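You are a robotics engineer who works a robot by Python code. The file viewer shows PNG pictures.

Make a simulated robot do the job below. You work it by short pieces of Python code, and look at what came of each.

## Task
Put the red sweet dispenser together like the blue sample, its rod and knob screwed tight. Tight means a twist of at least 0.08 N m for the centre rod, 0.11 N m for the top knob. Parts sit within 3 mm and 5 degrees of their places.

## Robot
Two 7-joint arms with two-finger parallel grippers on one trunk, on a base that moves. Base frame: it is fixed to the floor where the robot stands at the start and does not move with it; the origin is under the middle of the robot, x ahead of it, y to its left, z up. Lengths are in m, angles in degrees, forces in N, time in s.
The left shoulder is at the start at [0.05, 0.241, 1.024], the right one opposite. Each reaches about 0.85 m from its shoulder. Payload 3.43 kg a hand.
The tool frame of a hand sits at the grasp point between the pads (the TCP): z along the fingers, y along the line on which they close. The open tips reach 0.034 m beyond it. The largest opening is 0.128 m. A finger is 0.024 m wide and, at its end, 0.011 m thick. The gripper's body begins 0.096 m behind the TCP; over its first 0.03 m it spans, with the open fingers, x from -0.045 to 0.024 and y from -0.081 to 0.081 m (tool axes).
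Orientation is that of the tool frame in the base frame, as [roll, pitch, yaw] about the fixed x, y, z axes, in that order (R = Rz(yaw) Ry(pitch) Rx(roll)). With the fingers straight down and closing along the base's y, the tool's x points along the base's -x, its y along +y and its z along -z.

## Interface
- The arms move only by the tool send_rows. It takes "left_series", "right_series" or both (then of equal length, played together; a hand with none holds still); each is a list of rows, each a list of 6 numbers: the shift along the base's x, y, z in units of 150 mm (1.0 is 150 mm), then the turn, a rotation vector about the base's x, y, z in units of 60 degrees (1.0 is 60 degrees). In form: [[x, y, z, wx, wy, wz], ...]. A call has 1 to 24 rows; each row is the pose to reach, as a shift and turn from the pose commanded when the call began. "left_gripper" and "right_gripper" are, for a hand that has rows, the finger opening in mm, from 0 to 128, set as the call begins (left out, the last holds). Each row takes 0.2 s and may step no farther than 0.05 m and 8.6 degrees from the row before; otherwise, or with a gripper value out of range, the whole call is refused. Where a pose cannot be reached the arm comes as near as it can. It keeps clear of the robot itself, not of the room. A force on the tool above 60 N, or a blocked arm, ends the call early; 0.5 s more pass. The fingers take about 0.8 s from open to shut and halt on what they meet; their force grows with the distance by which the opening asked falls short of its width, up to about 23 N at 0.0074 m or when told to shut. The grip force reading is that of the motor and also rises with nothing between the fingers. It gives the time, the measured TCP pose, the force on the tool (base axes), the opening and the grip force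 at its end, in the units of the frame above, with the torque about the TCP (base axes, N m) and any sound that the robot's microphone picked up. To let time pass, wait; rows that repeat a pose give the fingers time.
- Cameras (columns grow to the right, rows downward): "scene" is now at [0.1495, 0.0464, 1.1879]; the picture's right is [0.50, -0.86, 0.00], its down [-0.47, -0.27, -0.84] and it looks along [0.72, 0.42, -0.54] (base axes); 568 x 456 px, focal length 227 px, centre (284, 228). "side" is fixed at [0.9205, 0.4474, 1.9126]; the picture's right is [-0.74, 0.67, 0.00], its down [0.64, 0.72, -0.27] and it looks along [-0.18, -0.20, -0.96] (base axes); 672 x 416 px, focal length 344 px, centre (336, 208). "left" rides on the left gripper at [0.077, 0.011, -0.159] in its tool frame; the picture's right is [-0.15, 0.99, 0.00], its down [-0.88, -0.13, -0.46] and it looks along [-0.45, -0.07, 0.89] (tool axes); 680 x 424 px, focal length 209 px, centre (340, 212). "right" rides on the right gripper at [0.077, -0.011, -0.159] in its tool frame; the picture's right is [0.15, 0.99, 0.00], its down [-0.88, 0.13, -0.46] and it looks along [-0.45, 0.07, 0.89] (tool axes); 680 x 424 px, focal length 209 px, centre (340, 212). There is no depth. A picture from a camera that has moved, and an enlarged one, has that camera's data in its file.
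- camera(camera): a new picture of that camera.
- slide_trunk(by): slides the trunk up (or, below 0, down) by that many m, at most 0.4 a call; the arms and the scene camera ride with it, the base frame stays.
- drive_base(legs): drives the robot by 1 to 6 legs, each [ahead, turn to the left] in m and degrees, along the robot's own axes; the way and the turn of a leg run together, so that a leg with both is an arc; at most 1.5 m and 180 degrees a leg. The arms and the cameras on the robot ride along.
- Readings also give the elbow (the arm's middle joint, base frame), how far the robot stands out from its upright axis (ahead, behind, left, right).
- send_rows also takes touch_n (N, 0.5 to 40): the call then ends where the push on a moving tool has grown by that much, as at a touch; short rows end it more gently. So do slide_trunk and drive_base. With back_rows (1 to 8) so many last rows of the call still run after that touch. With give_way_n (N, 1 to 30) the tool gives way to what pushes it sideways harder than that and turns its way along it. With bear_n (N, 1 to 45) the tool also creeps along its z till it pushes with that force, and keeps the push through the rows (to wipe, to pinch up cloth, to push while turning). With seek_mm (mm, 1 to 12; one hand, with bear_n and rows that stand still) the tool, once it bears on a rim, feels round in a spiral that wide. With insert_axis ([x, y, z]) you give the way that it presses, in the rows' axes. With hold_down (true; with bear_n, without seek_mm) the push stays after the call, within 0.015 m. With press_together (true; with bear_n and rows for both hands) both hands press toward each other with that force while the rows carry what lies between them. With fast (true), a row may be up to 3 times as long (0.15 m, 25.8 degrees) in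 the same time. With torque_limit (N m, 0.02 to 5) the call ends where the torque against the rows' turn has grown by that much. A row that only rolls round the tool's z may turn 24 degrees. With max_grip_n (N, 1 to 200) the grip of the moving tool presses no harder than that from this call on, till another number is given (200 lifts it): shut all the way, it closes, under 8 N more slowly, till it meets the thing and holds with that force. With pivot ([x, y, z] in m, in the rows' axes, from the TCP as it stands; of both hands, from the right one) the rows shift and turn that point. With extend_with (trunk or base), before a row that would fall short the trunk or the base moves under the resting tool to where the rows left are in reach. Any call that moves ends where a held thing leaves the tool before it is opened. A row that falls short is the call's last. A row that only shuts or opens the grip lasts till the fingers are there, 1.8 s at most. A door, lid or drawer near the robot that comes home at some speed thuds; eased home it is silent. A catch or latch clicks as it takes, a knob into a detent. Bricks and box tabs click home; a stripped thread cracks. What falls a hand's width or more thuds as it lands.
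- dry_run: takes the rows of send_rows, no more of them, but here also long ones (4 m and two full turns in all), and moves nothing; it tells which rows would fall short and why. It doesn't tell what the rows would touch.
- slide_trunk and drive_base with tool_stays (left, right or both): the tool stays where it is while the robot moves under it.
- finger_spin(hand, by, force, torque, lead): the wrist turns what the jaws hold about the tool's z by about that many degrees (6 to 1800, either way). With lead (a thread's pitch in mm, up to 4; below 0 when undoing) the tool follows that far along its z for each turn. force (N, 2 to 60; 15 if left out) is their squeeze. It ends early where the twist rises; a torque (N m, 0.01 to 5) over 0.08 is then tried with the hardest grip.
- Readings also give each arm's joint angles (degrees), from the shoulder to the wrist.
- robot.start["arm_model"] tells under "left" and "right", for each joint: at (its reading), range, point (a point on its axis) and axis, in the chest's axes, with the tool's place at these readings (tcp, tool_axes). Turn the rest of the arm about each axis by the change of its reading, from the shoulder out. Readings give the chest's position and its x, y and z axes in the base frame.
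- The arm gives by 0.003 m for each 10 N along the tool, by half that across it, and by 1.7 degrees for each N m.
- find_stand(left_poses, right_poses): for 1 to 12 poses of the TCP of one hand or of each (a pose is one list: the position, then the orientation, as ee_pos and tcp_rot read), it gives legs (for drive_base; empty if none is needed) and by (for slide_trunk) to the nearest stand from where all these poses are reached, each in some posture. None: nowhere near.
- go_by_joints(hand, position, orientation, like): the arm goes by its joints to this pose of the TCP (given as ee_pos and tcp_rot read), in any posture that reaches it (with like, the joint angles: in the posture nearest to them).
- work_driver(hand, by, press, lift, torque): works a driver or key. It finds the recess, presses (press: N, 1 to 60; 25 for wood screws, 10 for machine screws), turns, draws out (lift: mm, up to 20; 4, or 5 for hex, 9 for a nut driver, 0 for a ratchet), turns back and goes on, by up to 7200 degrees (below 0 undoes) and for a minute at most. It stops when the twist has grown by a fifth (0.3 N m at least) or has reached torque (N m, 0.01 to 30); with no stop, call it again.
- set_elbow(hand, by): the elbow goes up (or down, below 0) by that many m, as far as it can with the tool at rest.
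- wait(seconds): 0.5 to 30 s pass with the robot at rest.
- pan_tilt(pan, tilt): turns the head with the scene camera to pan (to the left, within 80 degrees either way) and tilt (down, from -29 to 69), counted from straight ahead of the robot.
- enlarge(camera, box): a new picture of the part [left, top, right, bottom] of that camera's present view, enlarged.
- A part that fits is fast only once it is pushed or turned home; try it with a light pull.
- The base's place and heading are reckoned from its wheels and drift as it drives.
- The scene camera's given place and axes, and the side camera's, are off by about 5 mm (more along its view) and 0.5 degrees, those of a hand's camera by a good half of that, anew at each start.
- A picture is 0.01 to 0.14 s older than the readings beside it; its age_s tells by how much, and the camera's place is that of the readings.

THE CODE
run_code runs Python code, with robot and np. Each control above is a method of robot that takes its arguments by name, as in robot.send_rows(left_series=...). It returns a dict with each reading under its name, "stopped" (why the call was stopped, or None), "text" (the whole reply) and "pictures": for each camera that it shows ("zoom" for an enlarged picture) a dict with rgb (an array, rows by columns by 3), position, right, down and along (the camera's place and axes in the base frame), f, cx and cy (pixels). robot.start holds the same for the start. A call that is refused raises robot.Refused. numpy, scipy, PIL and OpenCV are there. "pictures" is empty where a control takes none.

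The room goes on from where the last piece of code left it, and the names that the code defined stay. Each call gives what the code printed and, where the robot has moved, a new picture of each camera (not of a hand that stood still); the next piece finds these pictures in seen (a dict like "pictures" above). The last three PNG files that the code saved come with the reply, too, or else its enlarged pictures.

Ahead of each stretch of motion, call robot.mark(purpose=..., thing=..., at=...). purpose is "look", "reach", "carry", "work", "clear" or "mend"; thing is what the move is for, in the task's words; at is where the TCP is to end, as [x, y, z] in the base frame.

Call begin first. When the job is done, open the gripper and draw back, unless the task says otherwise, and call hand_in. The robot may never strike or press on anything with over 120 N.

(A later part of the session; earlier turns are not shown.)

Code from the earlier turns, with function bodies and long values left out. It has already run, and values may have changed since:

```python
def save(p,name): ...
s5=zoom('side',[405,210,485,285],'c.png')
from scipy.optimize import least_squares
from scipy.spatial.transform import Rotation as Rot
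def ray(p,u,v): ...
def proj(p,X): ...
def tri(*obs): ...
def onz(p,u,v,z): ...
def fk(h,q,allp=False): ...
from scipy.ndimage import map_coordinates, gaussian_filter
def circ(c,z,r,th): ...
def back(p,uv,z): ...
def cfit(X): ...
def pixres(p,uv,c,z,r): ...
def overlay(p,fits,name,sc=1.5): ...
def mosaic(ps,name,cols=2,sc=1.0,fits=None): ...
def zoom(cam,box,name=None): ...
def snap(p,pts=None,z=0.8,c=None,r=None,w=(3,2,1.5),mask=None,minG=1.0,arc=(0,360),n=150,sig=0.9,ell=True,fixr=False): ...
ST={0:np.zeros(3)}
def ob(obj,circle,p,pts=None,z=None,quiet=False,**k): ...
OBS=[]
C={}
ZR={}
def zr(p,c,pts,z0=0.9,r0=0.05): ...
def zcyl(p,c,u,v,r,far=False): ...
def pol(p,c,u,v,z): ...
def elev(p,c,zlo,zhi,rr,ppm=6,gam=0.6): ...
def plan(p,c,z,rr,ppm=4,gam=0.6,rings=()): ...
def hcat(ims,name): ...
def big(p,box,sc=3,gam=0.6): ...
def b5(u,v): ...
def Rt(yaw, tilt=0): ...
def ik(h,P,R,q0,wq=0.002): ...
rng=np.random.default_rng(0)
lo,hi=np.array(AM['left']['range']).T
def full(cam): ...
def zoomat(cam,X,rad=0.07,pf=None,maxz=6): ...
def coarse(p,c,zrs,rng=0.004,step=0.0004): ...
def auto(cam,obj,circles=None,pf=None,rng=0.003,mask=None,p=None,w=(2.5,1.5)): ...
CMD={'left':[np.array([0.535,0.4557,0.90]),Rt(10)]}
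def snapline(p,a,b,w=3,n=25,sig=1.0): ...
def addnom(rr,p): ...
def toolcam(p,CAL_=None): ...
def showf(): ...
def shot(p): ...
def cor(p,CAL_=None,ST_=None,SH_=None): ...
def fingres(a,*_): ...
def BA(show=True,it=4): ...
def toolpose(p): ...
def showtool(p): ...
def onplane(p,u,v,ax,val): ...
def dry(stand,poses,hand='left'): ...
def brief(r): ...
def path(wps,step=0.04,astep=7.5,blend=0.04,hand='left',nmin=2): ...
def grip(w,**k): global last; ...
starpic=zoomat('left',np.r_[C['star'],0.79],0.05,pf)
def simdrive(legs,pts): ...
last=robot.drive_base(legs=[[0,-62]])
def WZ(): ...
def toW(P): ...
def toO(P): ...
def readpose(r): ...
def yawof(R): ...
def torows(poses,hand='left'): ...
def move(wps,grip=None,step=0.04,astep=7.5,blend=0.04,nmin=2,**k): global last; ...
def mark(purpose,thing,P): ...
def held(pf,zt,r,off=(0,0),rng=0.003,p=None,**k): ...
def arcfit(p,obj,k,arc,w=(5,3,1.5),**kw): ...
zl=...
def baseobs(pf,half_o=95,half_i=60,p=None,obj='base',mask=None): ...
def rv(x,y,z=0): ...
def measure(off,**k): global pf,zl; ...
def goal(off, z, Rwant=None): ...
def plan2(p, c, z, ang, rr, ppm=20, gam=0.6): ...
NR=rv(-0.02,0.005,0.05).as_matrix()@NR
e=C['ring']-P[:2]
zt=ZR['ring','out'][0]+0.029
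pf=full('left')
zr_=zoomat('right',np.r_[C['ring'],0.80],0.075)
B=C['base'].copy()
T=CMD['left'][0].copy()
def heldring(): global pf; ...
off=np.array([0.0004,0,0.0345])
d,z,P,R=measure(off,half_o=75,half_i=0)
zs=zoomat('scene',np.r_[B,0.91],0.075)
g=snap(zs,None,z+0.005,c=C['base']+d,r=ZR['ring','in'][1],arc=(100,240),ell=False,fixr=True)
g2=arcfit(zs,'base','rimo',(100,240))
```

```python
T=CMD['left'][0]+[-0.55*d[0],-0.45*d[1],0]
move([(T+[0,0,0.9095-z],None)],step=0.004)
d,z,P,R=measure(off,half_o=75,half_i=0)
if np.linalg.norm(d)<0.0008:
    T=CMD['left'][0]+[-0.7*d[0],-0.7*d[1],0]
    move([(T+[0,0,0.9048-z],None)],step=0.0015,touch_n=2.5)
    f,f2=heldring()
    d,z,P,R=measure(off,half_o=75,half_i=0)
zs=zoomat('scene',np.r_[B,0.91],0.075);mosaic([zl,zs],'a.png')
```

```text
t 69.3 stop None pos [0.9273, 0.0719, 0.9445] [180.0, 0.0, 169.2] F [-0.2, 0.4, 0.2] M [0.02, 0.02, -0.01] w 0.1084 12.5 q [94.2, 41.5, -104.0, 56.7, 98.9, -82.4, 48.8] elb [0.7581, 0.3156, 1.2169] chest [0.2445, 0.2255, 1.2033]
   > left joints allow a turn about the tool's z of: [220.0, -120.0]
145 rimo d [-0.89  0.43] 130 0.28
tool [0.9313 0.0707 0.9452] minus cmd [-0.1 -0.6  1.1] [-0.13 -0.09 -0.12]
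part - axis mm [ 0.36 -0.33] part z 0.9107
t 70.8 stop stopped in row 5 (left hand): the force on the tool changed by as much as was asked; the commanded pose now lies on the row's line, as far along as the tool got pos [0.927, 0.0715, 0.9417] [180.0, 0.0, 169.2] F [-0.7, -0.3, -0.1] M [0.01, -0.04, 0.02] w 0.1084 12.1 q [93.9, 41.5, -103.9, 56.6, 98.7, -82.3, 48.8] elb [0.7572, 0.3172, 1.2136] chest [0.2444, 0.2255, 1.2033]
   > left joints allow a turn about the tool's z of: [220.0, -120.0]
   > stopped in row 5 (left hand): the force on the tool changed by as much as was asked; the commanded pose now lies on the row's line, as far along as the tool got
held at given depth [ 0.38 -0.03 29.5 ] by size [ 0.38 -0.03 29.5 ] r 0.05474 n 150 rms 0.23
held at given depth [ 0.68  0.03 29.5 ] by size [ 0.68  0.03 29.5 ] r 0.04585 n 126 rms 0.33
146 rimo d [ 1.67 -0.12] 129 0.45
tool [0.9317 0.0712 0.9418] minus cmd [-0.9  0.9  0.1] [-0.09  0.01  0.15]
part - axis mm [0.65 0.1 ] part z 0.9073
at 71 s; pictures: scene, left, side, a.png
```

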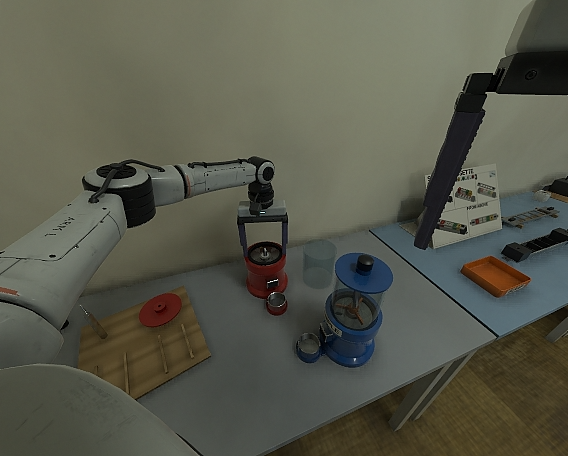

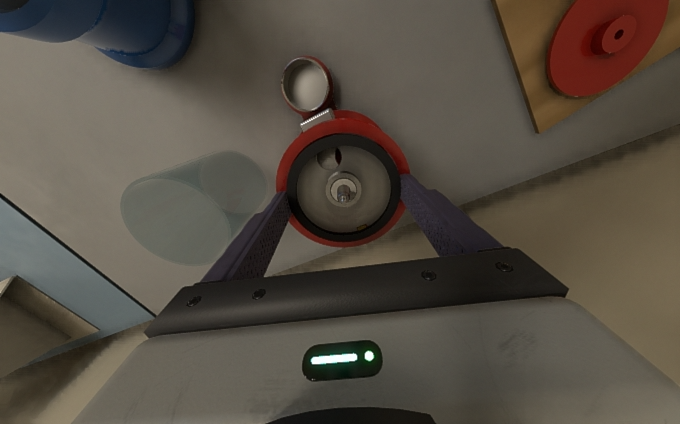

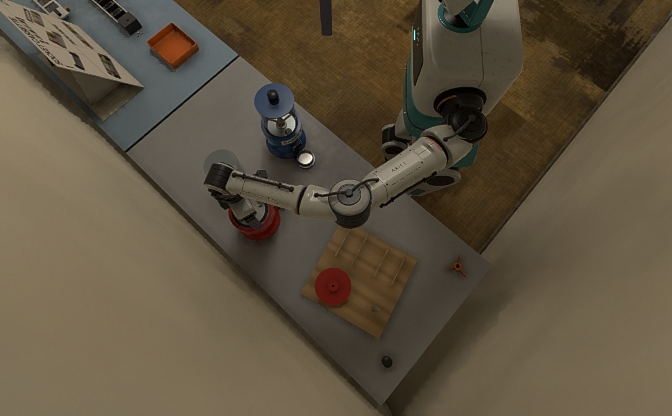

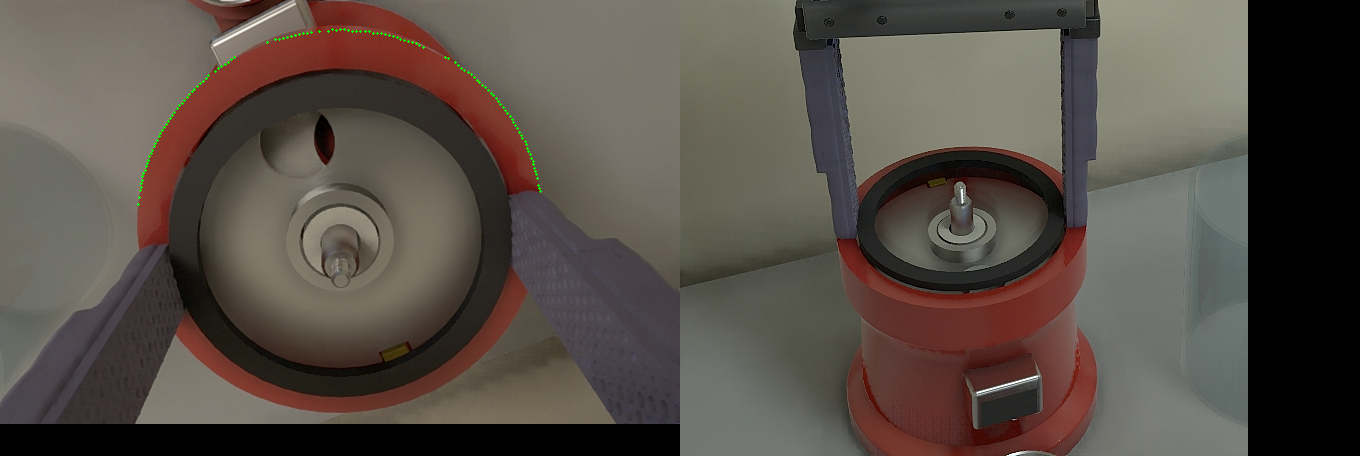

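```python
g=snap(zs,None,z+0.005,c=C['base']+d,r=ZR['ring','in'][1],arc=(100,240),ell=False,fixr=True);g3=snap(zs,None,z+0.005,c=C['base']+d,r=ZR['ring','out'][1],arc=(-70,50),ell=False,fixr=True,w=(2,1.5));g2=arcfit(zs,'base','rimo',(100,240));g4=arcfit(zs,'base','rimo',(-70,50),w=(2,1.5))
ds=(g['c']-g2['c']+g3['c']-g4['c'])/2;print('scene: ring - base',((g['c']-g2['c'])*1e3).round(2),((g3['c']-g4['c'])*1e3).round(2))
CMD['left']=[P.copy(),Rt(-10)]
if np.linalg.norm(ds)<0.0008:
    mark('clear','black seal ring',[B[0],B[1],0.985])
    grip(122)
    pf=full('left');zl=baseobs(pf,75,60);BA(False);showtool(pf)
    zs=zoomat('scene',np.r_[B,0.91],0.075);mosaic([zl,zs],'a.png')
```

```text
base rimo d [0.28 0.17] 150 0.22
base rimo d [0.21 0.18] 145 0.2
scene: ring - base [1.2  0.04] [1.51 0.03]
at 71 s; pictures: none, as the robot has not moved
```

```python
def joint(fits,c0,z0):
    # fits: (fit, dz, r)
    s=least_squares(lambda x:np.concatenate([pixres(cor(f['p']),f['uv'],x[:2],x[2]+dz,r) for f,dz,r in fits]),[*c0,z0],x_scale=1e-3,loss='soft_l1',f_scale=.5)
    return s.x,s.fun.std()
rb=ZR['base','rimo'];fl_=OBS[-1];fl2=arcfit(zl,'base','rimo',(-50,30),w=(2,1.5))
xb,eb=joint([(g2,0,rb[1]),(g4,0,rb[1]),(fl_,0,rb[1]),(fl2,0,rb[1])],C['base'],rb[0])
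xr,er=joint([(g,0,ZR['ring','in'][1]),(g3,0,ZR['ring','out'][1]),(f,0,ZR['ring','out'][1]),(f2,0,ZR['ring','in'][1])],C['base'],z+0.005)
print(xb,eb,xr,er,'ring top - rim top mm',((xr-xb)*1e3).round(2))
sd_=zoomat('side',np.r_[B,0.91],0.075);hcat([big(sd_,[130,30,560,400],2),big(zs,[140,130,420,320],3)],'a.png')
```

```text
base rimo d [-0.29  0.06] 150 0.25
[0.93072924 0.07111577 0.90745447] 0.4170038543652495 [0.9308529  0.07133415 0.9131524 ] 0.4500896230334577 ring top - rim top mm [0.12 0.22 5.7 ]
at 71 s; pictures: a.png
```

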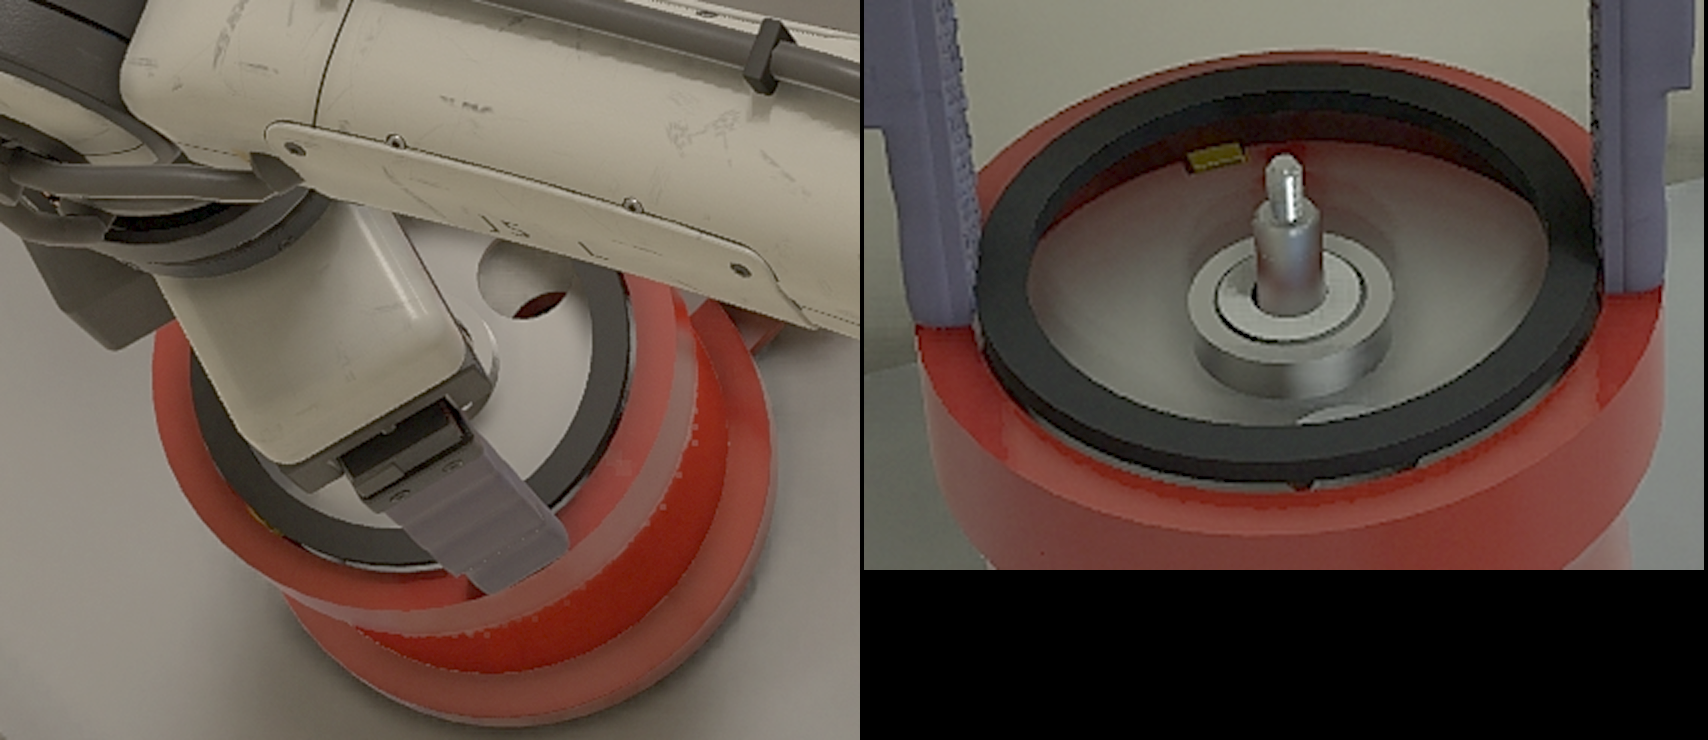

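```python
mark('clear','black seal ring',[B[0],B[1],0.985])
grip(120)
pf=full('left');zl=baseobs(pf,75,60);zs=auto('scene','base');BA(False);P,R=showtool(pf)
fa=snap(zs,None,0.8998,c=C['base'],r=ZR['ring','in'][1],arc=(-70,50),ell=False,fixr=True)
hcat([big(zl,[120,0,560,424],1.7),big(zs,[140,130,420,320],3)],'a.png')
```

```text
t 72.0 stop None pos [0.9271, 0.0715, 0.9417] [180.0, 0.0, 169.2] F [-0.4, 0.7, 0.1] M [-0.01, -0.01, -0.03] w 0.1203 0.1 q [93.9, 41.5, -103.9, 56.6, 98.7, -82.3, 48.8] elb [0.7572, 0.3172, 1.2136] chest [0.2445, 0.2255, 1.2033]
   > left_mean force: [-0.18, -0.03, 0.15]
   > right_mean force: [-0.06, -0.15, 0.04]
   > left joints allow a turn about the tool's z of: [220.0, -120.0]
147 rimo d [0.06 0.01] 126 0.37
148 rimi d [0.06 0.04] 144 0.27
149 base rimo scene d [0.4 0.1] dr 0.0 n 135 rms 0.24
150 base rimi scene d [0.4 0.1] dr -0.0 n 146 rms 0.21
tool [0.9317 0.0712 0.9419] minus cmd [-0.   0.   0.1] [-0.09  0.01 -0.04]
at 72 s; pictures: scene, left, side, a.png
```

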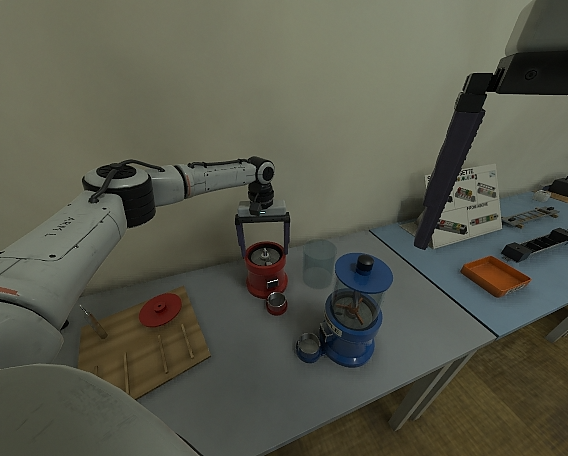

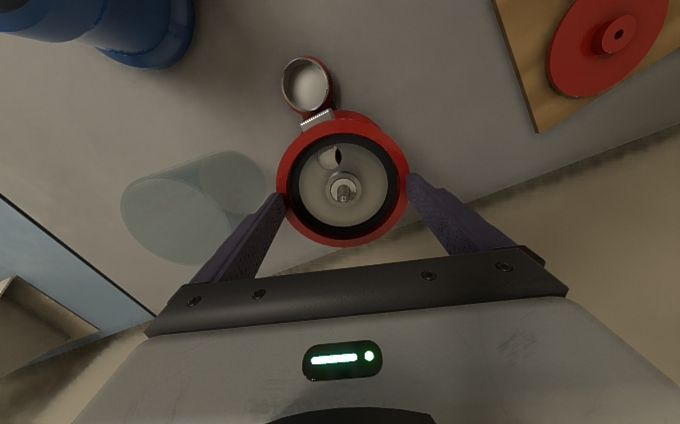

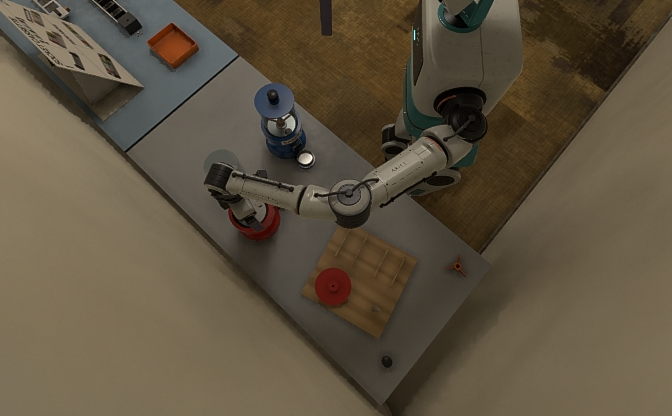

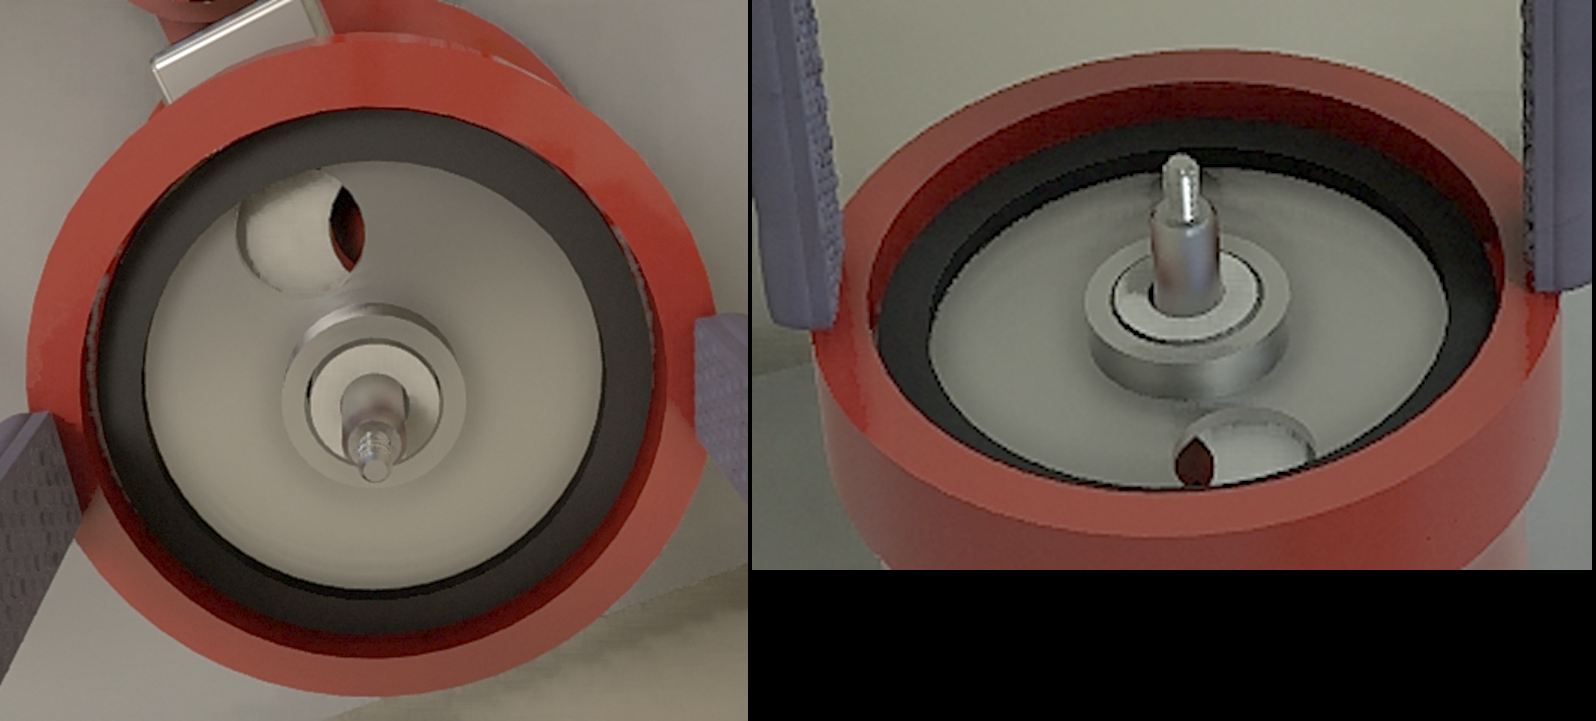

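```python
def starang(p,c,z):
    q=cor(p);th=np.radians(np.arange(0,360,0.25));im=p['rgb'].astype(float);m=(im[...,0]-im[...,2])/(im.sum(2)+1);out=0
    for r_ in(0.025,0.03,0.035):
        u=proj(q,circ(c,z,r_,th))-.5;out=out+(map_coordinates(m,[u[:,1],u[:,0]],order=1)>0.2)
    on=out>=2;from scipy.ndimage import label
    L,n=label(on);return [(round(float(np.degrees(th[L==k]).mean()),1),(L==k).sum()/4) for k in range(1,n+1)]
print(starang(starpic,C['star'],0.7855),starang(s5,C['star'],0.7855))
S=C['star'].copy();ya=-31.2;eb=np.array([np.cos(np.radians(ya)),np.sin(np.radians(ya))]);Gs=S+0.028*eb
T=CMD['left'][0].copy()
wps=[([T[0],T[1],0.995],None),([0.78,0.36,0.985],Rt(-20)),([Gs[0],Gs[1],0.90],Rt(ya)),([Gs[0],Gs[1],0.835],None)]
poses=path(wps);print(len(poses));print(robot.dry_run(left_series=torows(poses[::2]+poses[-1:]))['text'])
hcat([plan(starpic,S,0.7905,0.05,6)],'a.png')
```

```text
[(89.0, np.float64(15.25)), (209.6, np.float64(17.0)), (326.1, np.float64(25.5))] [(87.9, np.float64(15.0)), (208.6, np.float64(13.5)), (329.0, np.float64(11.75))]
21
left hand would fall short: row 9, 10 (row 9: joint 2 at its end (1 is at the shoulder); short by 0.068 m and 2.0 degrees; another posture of the arm reaches the last pose; with extend_with the robot looks for a place from which the rows are in reach)
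at 72 s; pictures: scene, side, a.png
```

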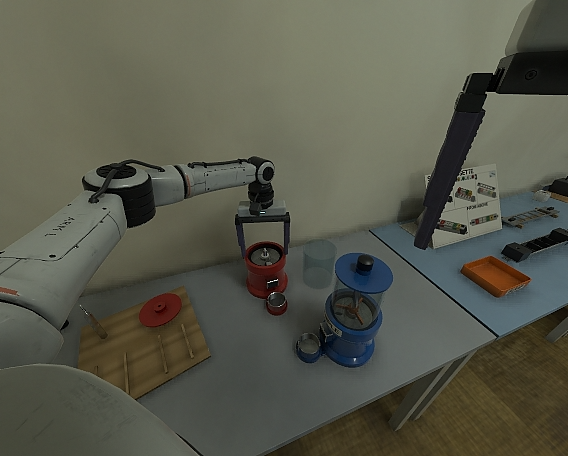

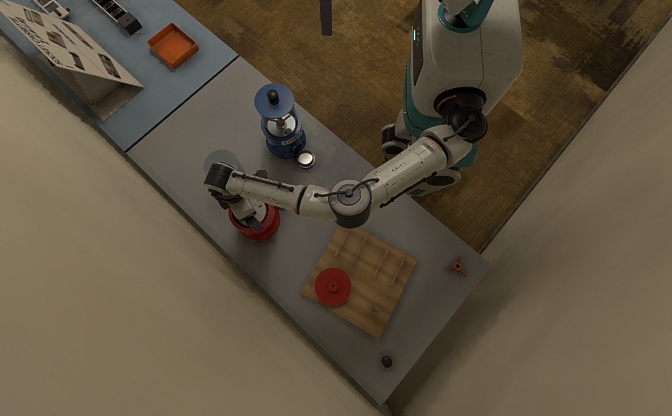

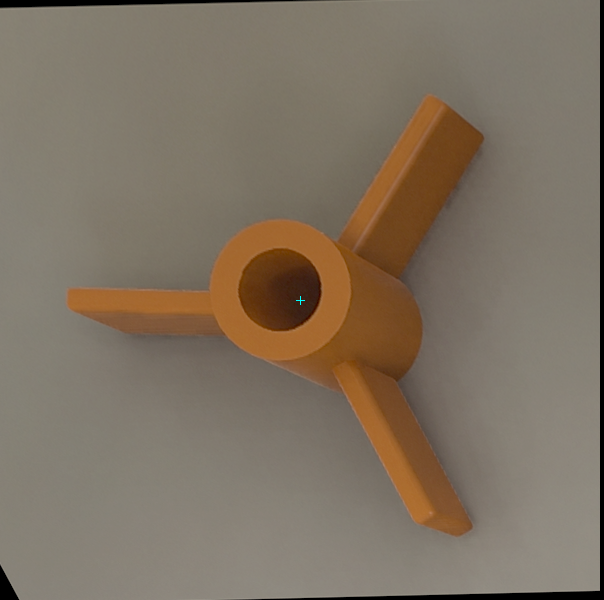

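```python
def dr(wps,**k):
    poses=path(wps,**k);poses=poses if len(poses)<=24 else [poses[int(round(i))] for i in np.linspace(0,len(poses)-1,24)]
    return len(poses),robot.dry_run(left_series=torows(poses))['text']
for mid in([([0.78,0.36,0.90],Rt(-20)),([Gs[0],Gs[1],0.86],Rt(ya))],
           [([0.76,0.36,0.90],Rt(-20)),([0.68,0.59,0.86],Rt(ya)),([Gs[0],Gs[1],0.85],Rt(ya))],
           [([0.78,0.36,0.95],Rt(-20)),([0.68,0.61,0.90],Rt(ya)),([Gs[0],Gs[1],0.86],Rt(ya))]):
    print(dr([([T[0],T[1],0.995],None),([0.88,0.17,0.99],None)]+mid+[([Gs[0],Gs[1],0.817],None)]))
HD=np.radians(-45.1)+ST[2][2];CH=toW(last['chest position'])
def tochest(P,R):
    Z=Rot.from_euler('z',-HD);return Z.apply(np.array(P)-CH),(Z*R).as_matrix()
for z_ in(0.817,0.86):
    sols=[]
    for i in range(40):
        q,e=ik('left',*tochest([Gs[0],Gs[1],z_],Rt(ya)),rng.uniform(lo,hi))
        if e<0.5 and q[5]<0:sols.append(np.r_[q.round(0),fk('left',q,True)[2][3].round(2)])
    np.set_printoptions(suppress=True,linewidth=150);print(z_);print(np.array(sorted(sols,key=lambda s:s[2])))
```

```text
(21, 'every row is in reach')
(22, 'every row is in reach')
(22, 'every row is in reach')
0.817
[[  62.    147.   -130.    125.     77.    -32.    -10.     -0.18    0.42    0.11]
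 [  59.    145.   -130.    125.     77.    -29.     -8.     -0.17    0.43    0.11]
 [  33.    130.   -125.    125.     53.     -5.     28.     -0.06    0.49    0.15]
 [  30.    129.   -124.    125.     36.     -4.     46.     -0.05    0.49    0.15]
 [  28.    128.   -123.    125.      2.     -3.     81.     -0.04    0.5     0.15]
 [  25.    127.   -123.    125.    -29.     -3.    114.     -0.03    0.5     0.15]
 [  -8.    118.   -105.    125.    -77.    -22.    172.      0.06    0.52    0.13]
 [  -8.    118.   -105.    125.    -77.    -22.    172.      0.06    0.52    0.13]
 [ -66.      1.     69.    125.     59.    -89.    -35.     -0.23    0.27   -0.13]
 [ -66.      1.     69.    125.     59.    -89.    -35.     -0.23    0.27   -0.13]
 [ -66.      1.     69.    125.     59.    -89.    -35.     -0.23    0.27   -0.13]
 [ -53.     -3.     76.    125.     52.   -100.    -43.     -0.2     0.25   -0.19]
 [ 170.     62.     76.    126.    -77.    -23.    172.      0.07    0.52    0.13]
 [ 170.     62.     76.    126.    -77.    -23.    172.      0.07    0.52    0.13]
 [ 170.     62.     76.    126.    -77.    -23.    172.      0.07    0.52    0.13]
 [ 170.     62.     76.    126.    -77.    -23.    172.      0.07    0.52    0.13]
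 [ 170.     62.     76.    126.    -77.    -23.    172.      0.07    0.52    0.13]
 [ 170.     62.     76.    126.    -77.    -23.    172.      0.07    0.52    0.13]
 [ -46.     -4.     81.    125.     47.   -106.    -48.     -0.17    0.24   -0.22]
 [ -33.     -5.     89.    125.     37.   -114.    -58.     -0.12    0.23   -0.26]
 [  98.     56.    120.    125.    -71.    -59.   -172.      0.21    0.51    0.01]
 [  84.     50.    125.    125.    -68.    -68.   -168.      0.23    0.49   -0.03]]
0.86
[[  20.    135.   -118.    129.   -164.     -2.   -112.     -0.03    0.47    0.19]
 [  21.    136.   -118.    129.    164.     -2.    -81.     -0.04    0.47    0.19]
 [  12.    133.   -115.    129.   -109.     -7.   -165.     -0.      0.48    0.19]
 [   9.    131.   -114.    129.   -103.     -9.   -170.      0.01    0.49    0.19]
 [   6.    131.   -113.    129.   -100.    -12.   -172.      0.02    0.49    0.19]
 [ -62.    126.    -79.    129.    -80.    -53.   -172.      0.2     0.5     0.07]
 [ -62.    126.    -79.    129.    -80.    -53.   -172.      0.2     0.5     0.07]
 [ -66.      2.     77.    129.     64.    -96.    -34.     -0.23    0.27   -0.13]
 [ -66.      2.     77.    129.     64.    -96.    -34.     -0.23    0.27   -0.13]
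 [ -44.     -1.     88.    129.     50.   -115.    -47.     -0.17    0.25   -0.22]
 [ 118.     54.    101.    129.    -80.    -53.   -172.      0.2     0.5     0.07]
 [ 118.     54.    101.    129.    -80.    -53.   -172.      0.2     0.5     0.07]
 [ 118.     54.    101.    129.    -80.    -53.   -172.      0.2     0.5     0.07]
 [  38.     25.    122.    129.    -50.   -115.   -145.      0.21    0.39   -0.22]]
at 72 s; pictures: scene, side
```

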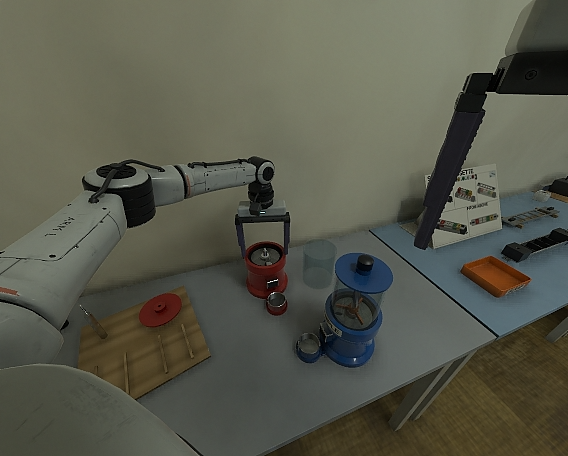

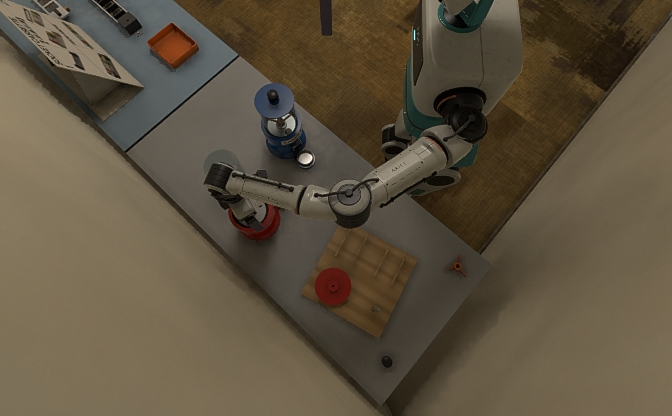

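```python
out=[([T[0],T[1],0.99],None),([0.88,0.17,0.985],None),([0.76,0.36,0.89],Rt(-20)),([Gs[0]+0.02,Gs[1]-0.02,0.848],Rt(ya)),([Gs[0],Gs[1],0.838],None)]
bk=[([Gs[0],Gs[1],0.817],None),([Gs[0],Gs[1],0.848],None),([0.76,0.36,0.90],Rt(-55)),([0.88,0.16,0.995],Rt(-80)),([0.934,0.043,0.995],Rt(-84.2)),([0.934,0.043,0.94],None)]
a=dr(out);b=dr(out+bk,blend=0.005);print(a,b)
if 'every' in a[1] and 'every' in b[1]:
    mark('reach','orange stirrer',[Gs[0],Gs[1],0.817])
    move([([T[0],T[1],0.975],None)],step=0.025)
    move(out[1:],grip=24,step=0.035,blend=0.03)
    pf=full('left');p=auto('left','star',['bore','hub'],pf=pf);BA(['star']);P,R=showtool(pf);Gs=C['star']+0.028*eb;print('goal-tool',(Gs-P[:2])*1e3)
    zl=zoomat('left',np.r_[C['star'],0.79],0.055,pf);mosaic([zl],'a.png')
```

```text
(20, 'every row is in reach') (24, 'every row is in reach')
t 72.8 stop None pos [0.9274, 0.0718, 0.9744] [180.0, 0.0, 169.2] F [-0.9, 1.0, 0.1] M [-0.02, 0.01, -0.02] w 0.1203 0.1 q [96.8, 41.7, -102.5, 56.8, 98.6, -86.1, 48.8] elb [0.7583, 0.3213, 1.2262] chest [0.2444, 0.2255, 1.2033]
   > left joints allow a turn about the tool's z of: [220.0, -120.0]
t 77.7 stop None pos [0.5681, 0.6114, 0.8363] [-179.7, 0.2, 148.5] F [-0.6, 0.0, 0.1] M [0.0, -0.03, -0.01] w 0.0253 0.1 q [52.5, 145.6, -126.6, 126.9, 84.3, -25.6, -12.8] elb [0.4402, 0.6312, 1.3433] chest [0.2444, 0.2255, 1.2033]
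   > left joints allow a turn about the tool's z of: [360.0, -180.0]
151 star bore left d [0.1 0.1] dr 0.1 n 148 rms 0.21
152 star hub left d [0.1 0.1] dr 0.0 n 135 rms 0.25
left [-3.8  0.1  2.5] [0.26 0.05 0.07] sd [0.2 0.7 1.3]
stand 1 [ 1.2 -4.7] -0.76
stand 2 [  6.4 -10.8] 0.59
star [0.5461 0.6198] [0.4 0.3] {'bore': (0.7942, 0.0068), 'hub': (0.7942, 0.0115)}
bad []
tool [0.5688 0.6065 0.8379] minus cmd [-1.2  1.2 -0.1] [-0.22 -0.09  0.3 ]
goal-tool [ 1.20640592 -1.15168505]
at 78 s; pictures: scene, left, side, a.png
```

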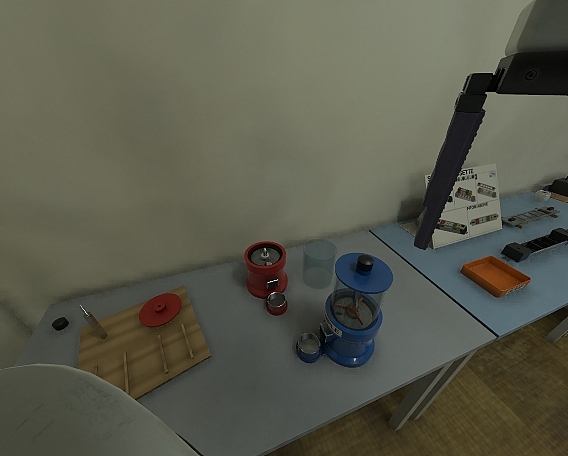

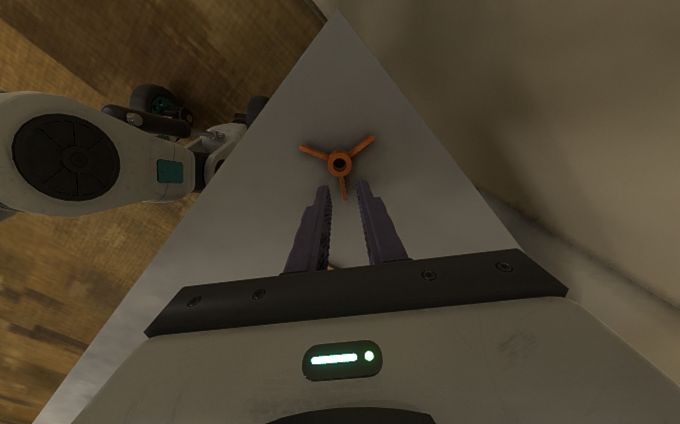

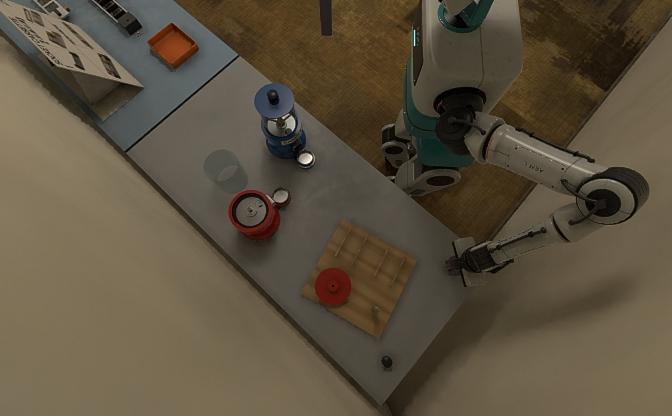

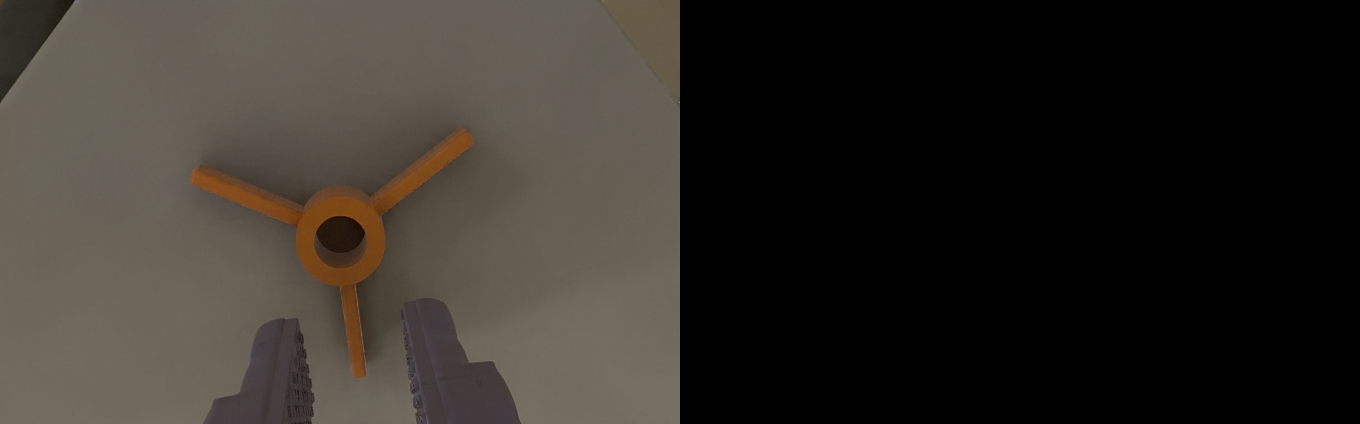

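```python
print(starang(zl,C['star'],0.787))
e=Gs-P[:2];T=CMD['left'][0]+[0.4*e[0],0.4*e[1],0]
move([([T[0],T[1],0.817],None)],step=0.01)
pf=full('left');p=auto('left','star',['bore','hub'],pf=pf);BA(False);P,R=showtool(pf);so=R.inv().apply(np.r_[C['star'],ZR['star','bore'][0]]-P);print('star in tool',so*1e3);Ppick,Rpick=P,R
if 0.0255<so[0]<0.031 and abs(so[1])<0.003:
    grip(0,max_grip_n=200)
    pf=full('left');f=held(pf,so[2],ZR['star','bore'][1],off=(so[0],0))
B=C['base'].copy();Rw=Rt(-84.2);Tg=np.r_[B,0]-Rw.apply([f['tool'][0],f['tool'][1],0]);print(Tg)
zb=so[2]+0.015
bk=[([T[0],T[1],0.850],None),([0.76,0.36,0.90],Rt(-55)),([0.88,0.17,0.995],Rt(-78)),(Tg+[0,0,0.995],Rw),(Tg+[0,0,0.938+zb],None)]
print(dr(bk,step=0.035,blend=0.03))
```

```text
[(89.1, np.float64(12.0)), (207.2, np.float64(12.25)), (328.8, np.float64(10.25))]
t 78.8 stop None pos [0.5697, 0.6099, 0.8171] [-179.7, 0.2, 148.5] F [-0.8, -0.9, -0.3] M [0.0, 0.03, 0.0] w 0.0253 0.1 q [49.0, 138.4, -129.5, 125.0, 78.3, -18.2, -3.7] elb [0.4794, 0.6363, 1.3395] chest [0.2445, 0.2256, 1.2033]
   > left joints allow a turn about the tool's z of: [340.0, -180.0]
153 star bore left d [ 0.9 -0.3] dr 0.0 n 149 rms 0.23
154 star hub left d [ 1.  -0.3] dr -0.0 n 140 rms 0.26
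tool [0.5695 0.6052 0.8166] minus cmd [-1.   0.3 -0.4] [-0.16  0.05  0.29]
star in tool [27.57761653  0.55494588 22.22084367]
t 79.6 stop None pos [0.5697, 0.6098, 0.8173] [-179.7, 0.2, 148.5] F [0.5, 0.5, 0.3] M [0.0, -0.02, -0.01] w 0.0033 22.9 q [49.0, 138.4, -129.5, 125.0, 78.3, -18.2, -3.7] elb [0.4798, 0.6348, 1.3362] chest [0.2445, 0.2255, 1.2033]
   > left_mean force: [0.01, 0.01, -0.06]
   > right_mean force: [-0.17, -0.41, 0.0]
   > left joints allow a turn about the tool's z of: [340.0, -180.0]
held at given depth [27.71  0.06 22.22] by size [27.72  0.06 22.19] r 0.00678 n 148 rms 0.23
[ 0.93328747  0.04344697 -0.        ]
(24, 'every row is in reach')
at 80 s; pictures: scene, left, side, 281_zoom.png, 284_zoom.png
```

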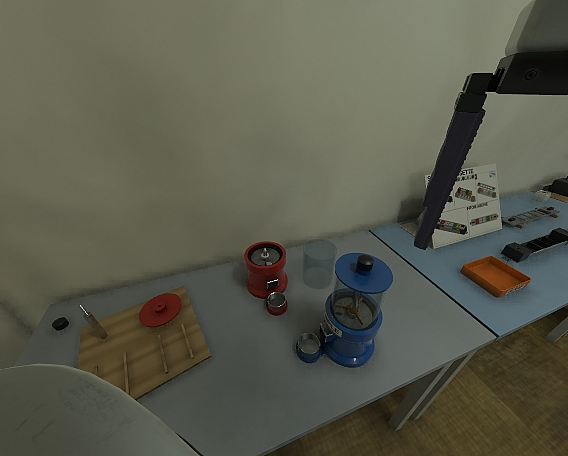

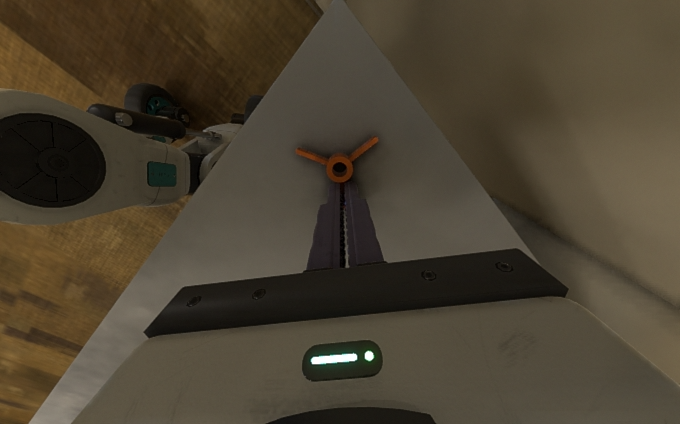

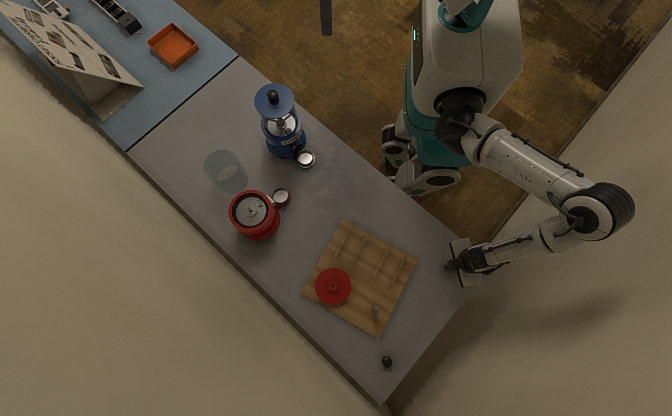

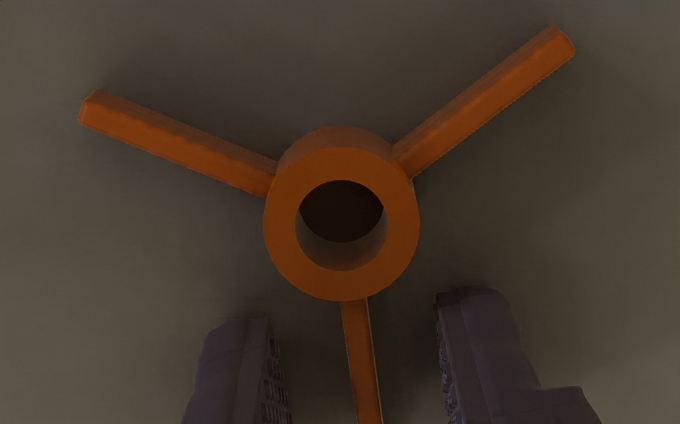

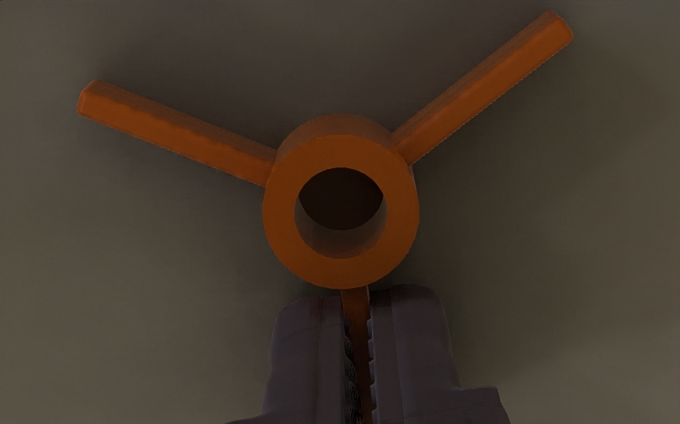

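```python
mark('carry','orange stirrer onto the post',Tg+[0,0,0.9037+zb])
move(bk,step=0.035,blend=0.03)
pf=full('left');f=held(pf,so[2],ZR['star','bore'][1],off=(so[0],0));off=f['tool']+[0,0,0.015]
d,z,P,R=measure(off,half_o=100,half_i=100)
zs=zoomat('scene',np.r_[B,0.92],0.075);mosaic([zl,zs],'a.png')
```

```text
t 84.8 stop None pos [0.9267, 0.0456, 0.9764] [179.8, -0.1, 95.5] F [-0.1, -0.4, 0.2] M [-0.03, 0.0, -0.03] w 0.0033 23.8 q [77.1, 33.4, -56.7, 50.5, 64.4, -102.5, -28.2] elb [0.7446, 0.2818, 1.1539] chest [0.2445, 0.2256, 1.2037]
   > left joints allow a turn about the tool's z of: [140.0, -210.0]
held at given depth [27.64  0.03 22.22] by size [27.86  0.06 21.41] r 0.00681 n 146 rms 0.27
155 rimo d [ 0.72 -0.15] 147 0.29
156 rimi d [ 0.71 -0.22] 139 0.32
tool [0.932  0.0454 0.9756] minus cmd [-1.2  1.9  0.4] [ 0.13 -0.12  0.27]
part - axis mm [-1.42  1.93] part z 0.9384
at 85 s; pictures: scene, left, side, a.png
```

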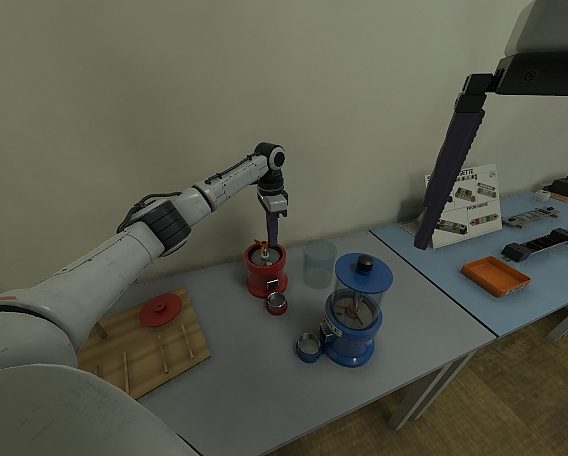

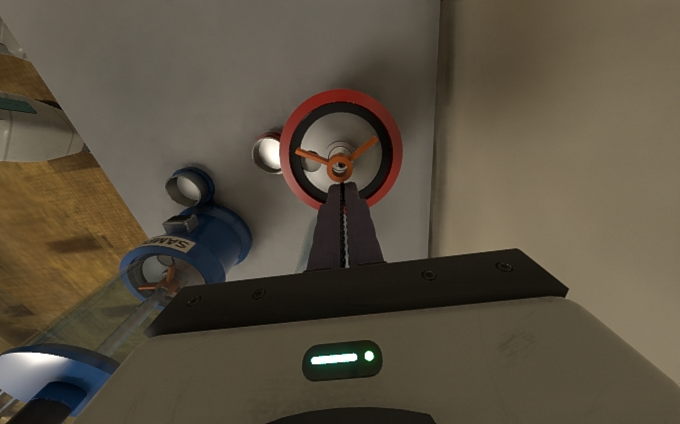

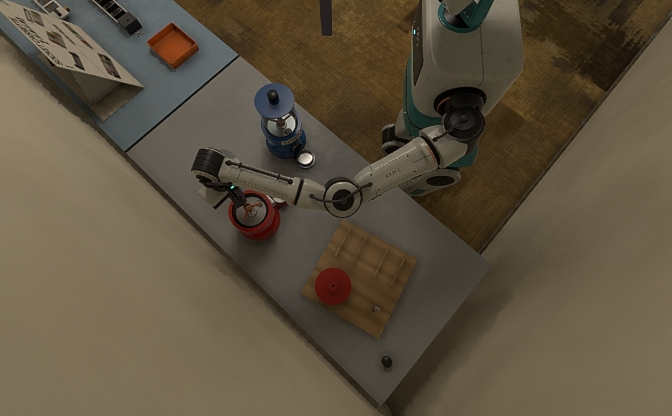

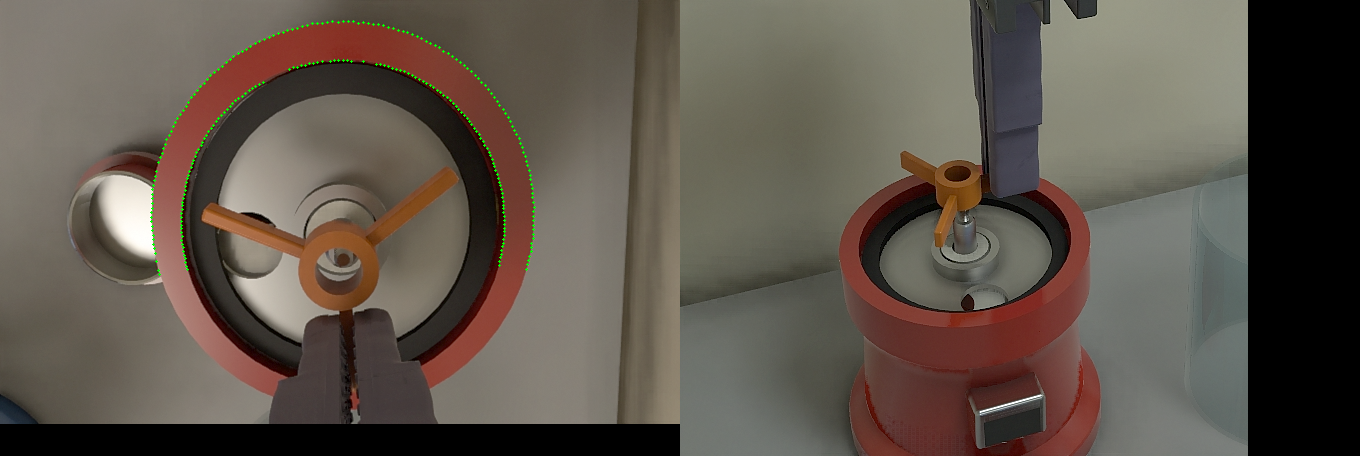

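```python
T=CMD['left'][0]+[-0.45*d[0],-0.45*d[1],0]
move([(T+[0,0,0.9232-z],None)],step=0.005)
d,z,P,R=measure(off,half_o=100,half_i=100)
if np.linalg.norm(d)<0.0012:
    T=CMD['left'][0]+[-0.8*d[0],-0.8*d[1],0]
    move([(T+[0,0,-0.0015],None),(T+[0,0,0.9025-z],None)],step=0.003,touch_n=4,blend=0.0005)
    d,z,P,R=measure(off,half_o=100,half_i=100)
    f=held(pf,so[2],ZR['star','bore'][1],off=(so[0],0))
zs=zoomat('scene',np.r_[B,0.92],0.075);hcat([big(zl,[120,0,560,424],1.7),big(zs,[140,130,420,340],3)],'a.png')
```

```text
t 86.3 stop None pos [0.9276, 0.0421, 0.9605] [179.9, -0.1, 95.5] F [-0.1, -0.3, 0.6] M [-0.01, -0.03, 0.0] w 0.0033 23.2 q [76.0, 32.6, -56.8, 49.0, 63.9, -100.7, -28.7] elb [0.7465, 0.2785, 1.1499] chest [0.2444, 0.2255, 1.2037]
   > left joints allow a turn about the tool's z of: [140.0, -210.0]
157 rimo d [-0.32  0.48] 149 0.32
158 rimi d [-0.32  0.51] 130 0.25
tool [0.9331 0.0423 0.9604] minus cmd [-0.8 -0.2  0.4] [ 0.13 -0.07  0.29]
part - axis mm [-0.34 -1.14] part z 0.9232
t 89.1 stop stopped in row 10 (left hand): the force on the tool changed by as much as was asked; the commanded pose now lies on the row's line, as far along as the tool got pos [0.9281, 0.0424, 0.9411] [179.9, -0.1, 95.5] F [-0.4, -0.2, 0.4] M [0.0, 0.01, 0.03] w 0.0033 23.5 q [74.2, 32.5, -56.8, 48.5, 63.4, -98.7, -29.2] elb [0.7468, 0.2776, 1.1399] chest [0.2444, 0.2255, 1.2036]
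   > left joints allow a turn about the tool's z of: [140.0, -210.0]
   > stopped in row 10 (left hand): the force on the tool changed by as much as was asked; the commanded pose now lies on the row's line, as far along as the tool got
159 rimo d [-0.66  0.78] 150 0.29
160 rimi d [-0.67  0.8 ] 131 0.27
tool [0.9341 0.0435 0.941 ] minus cmd [ 0.3  2.3 -0.1] [ 0.06 -0.    0.01]
part - axis mm [0.76 0.02] part z 0.9039
held at given depth [27.58  0.01 22.22] by size [27.86  0.05 21.18] r 0.00682 n 145 rms 0.32
at 89 s; pictures: scene, left, side, a.png
```

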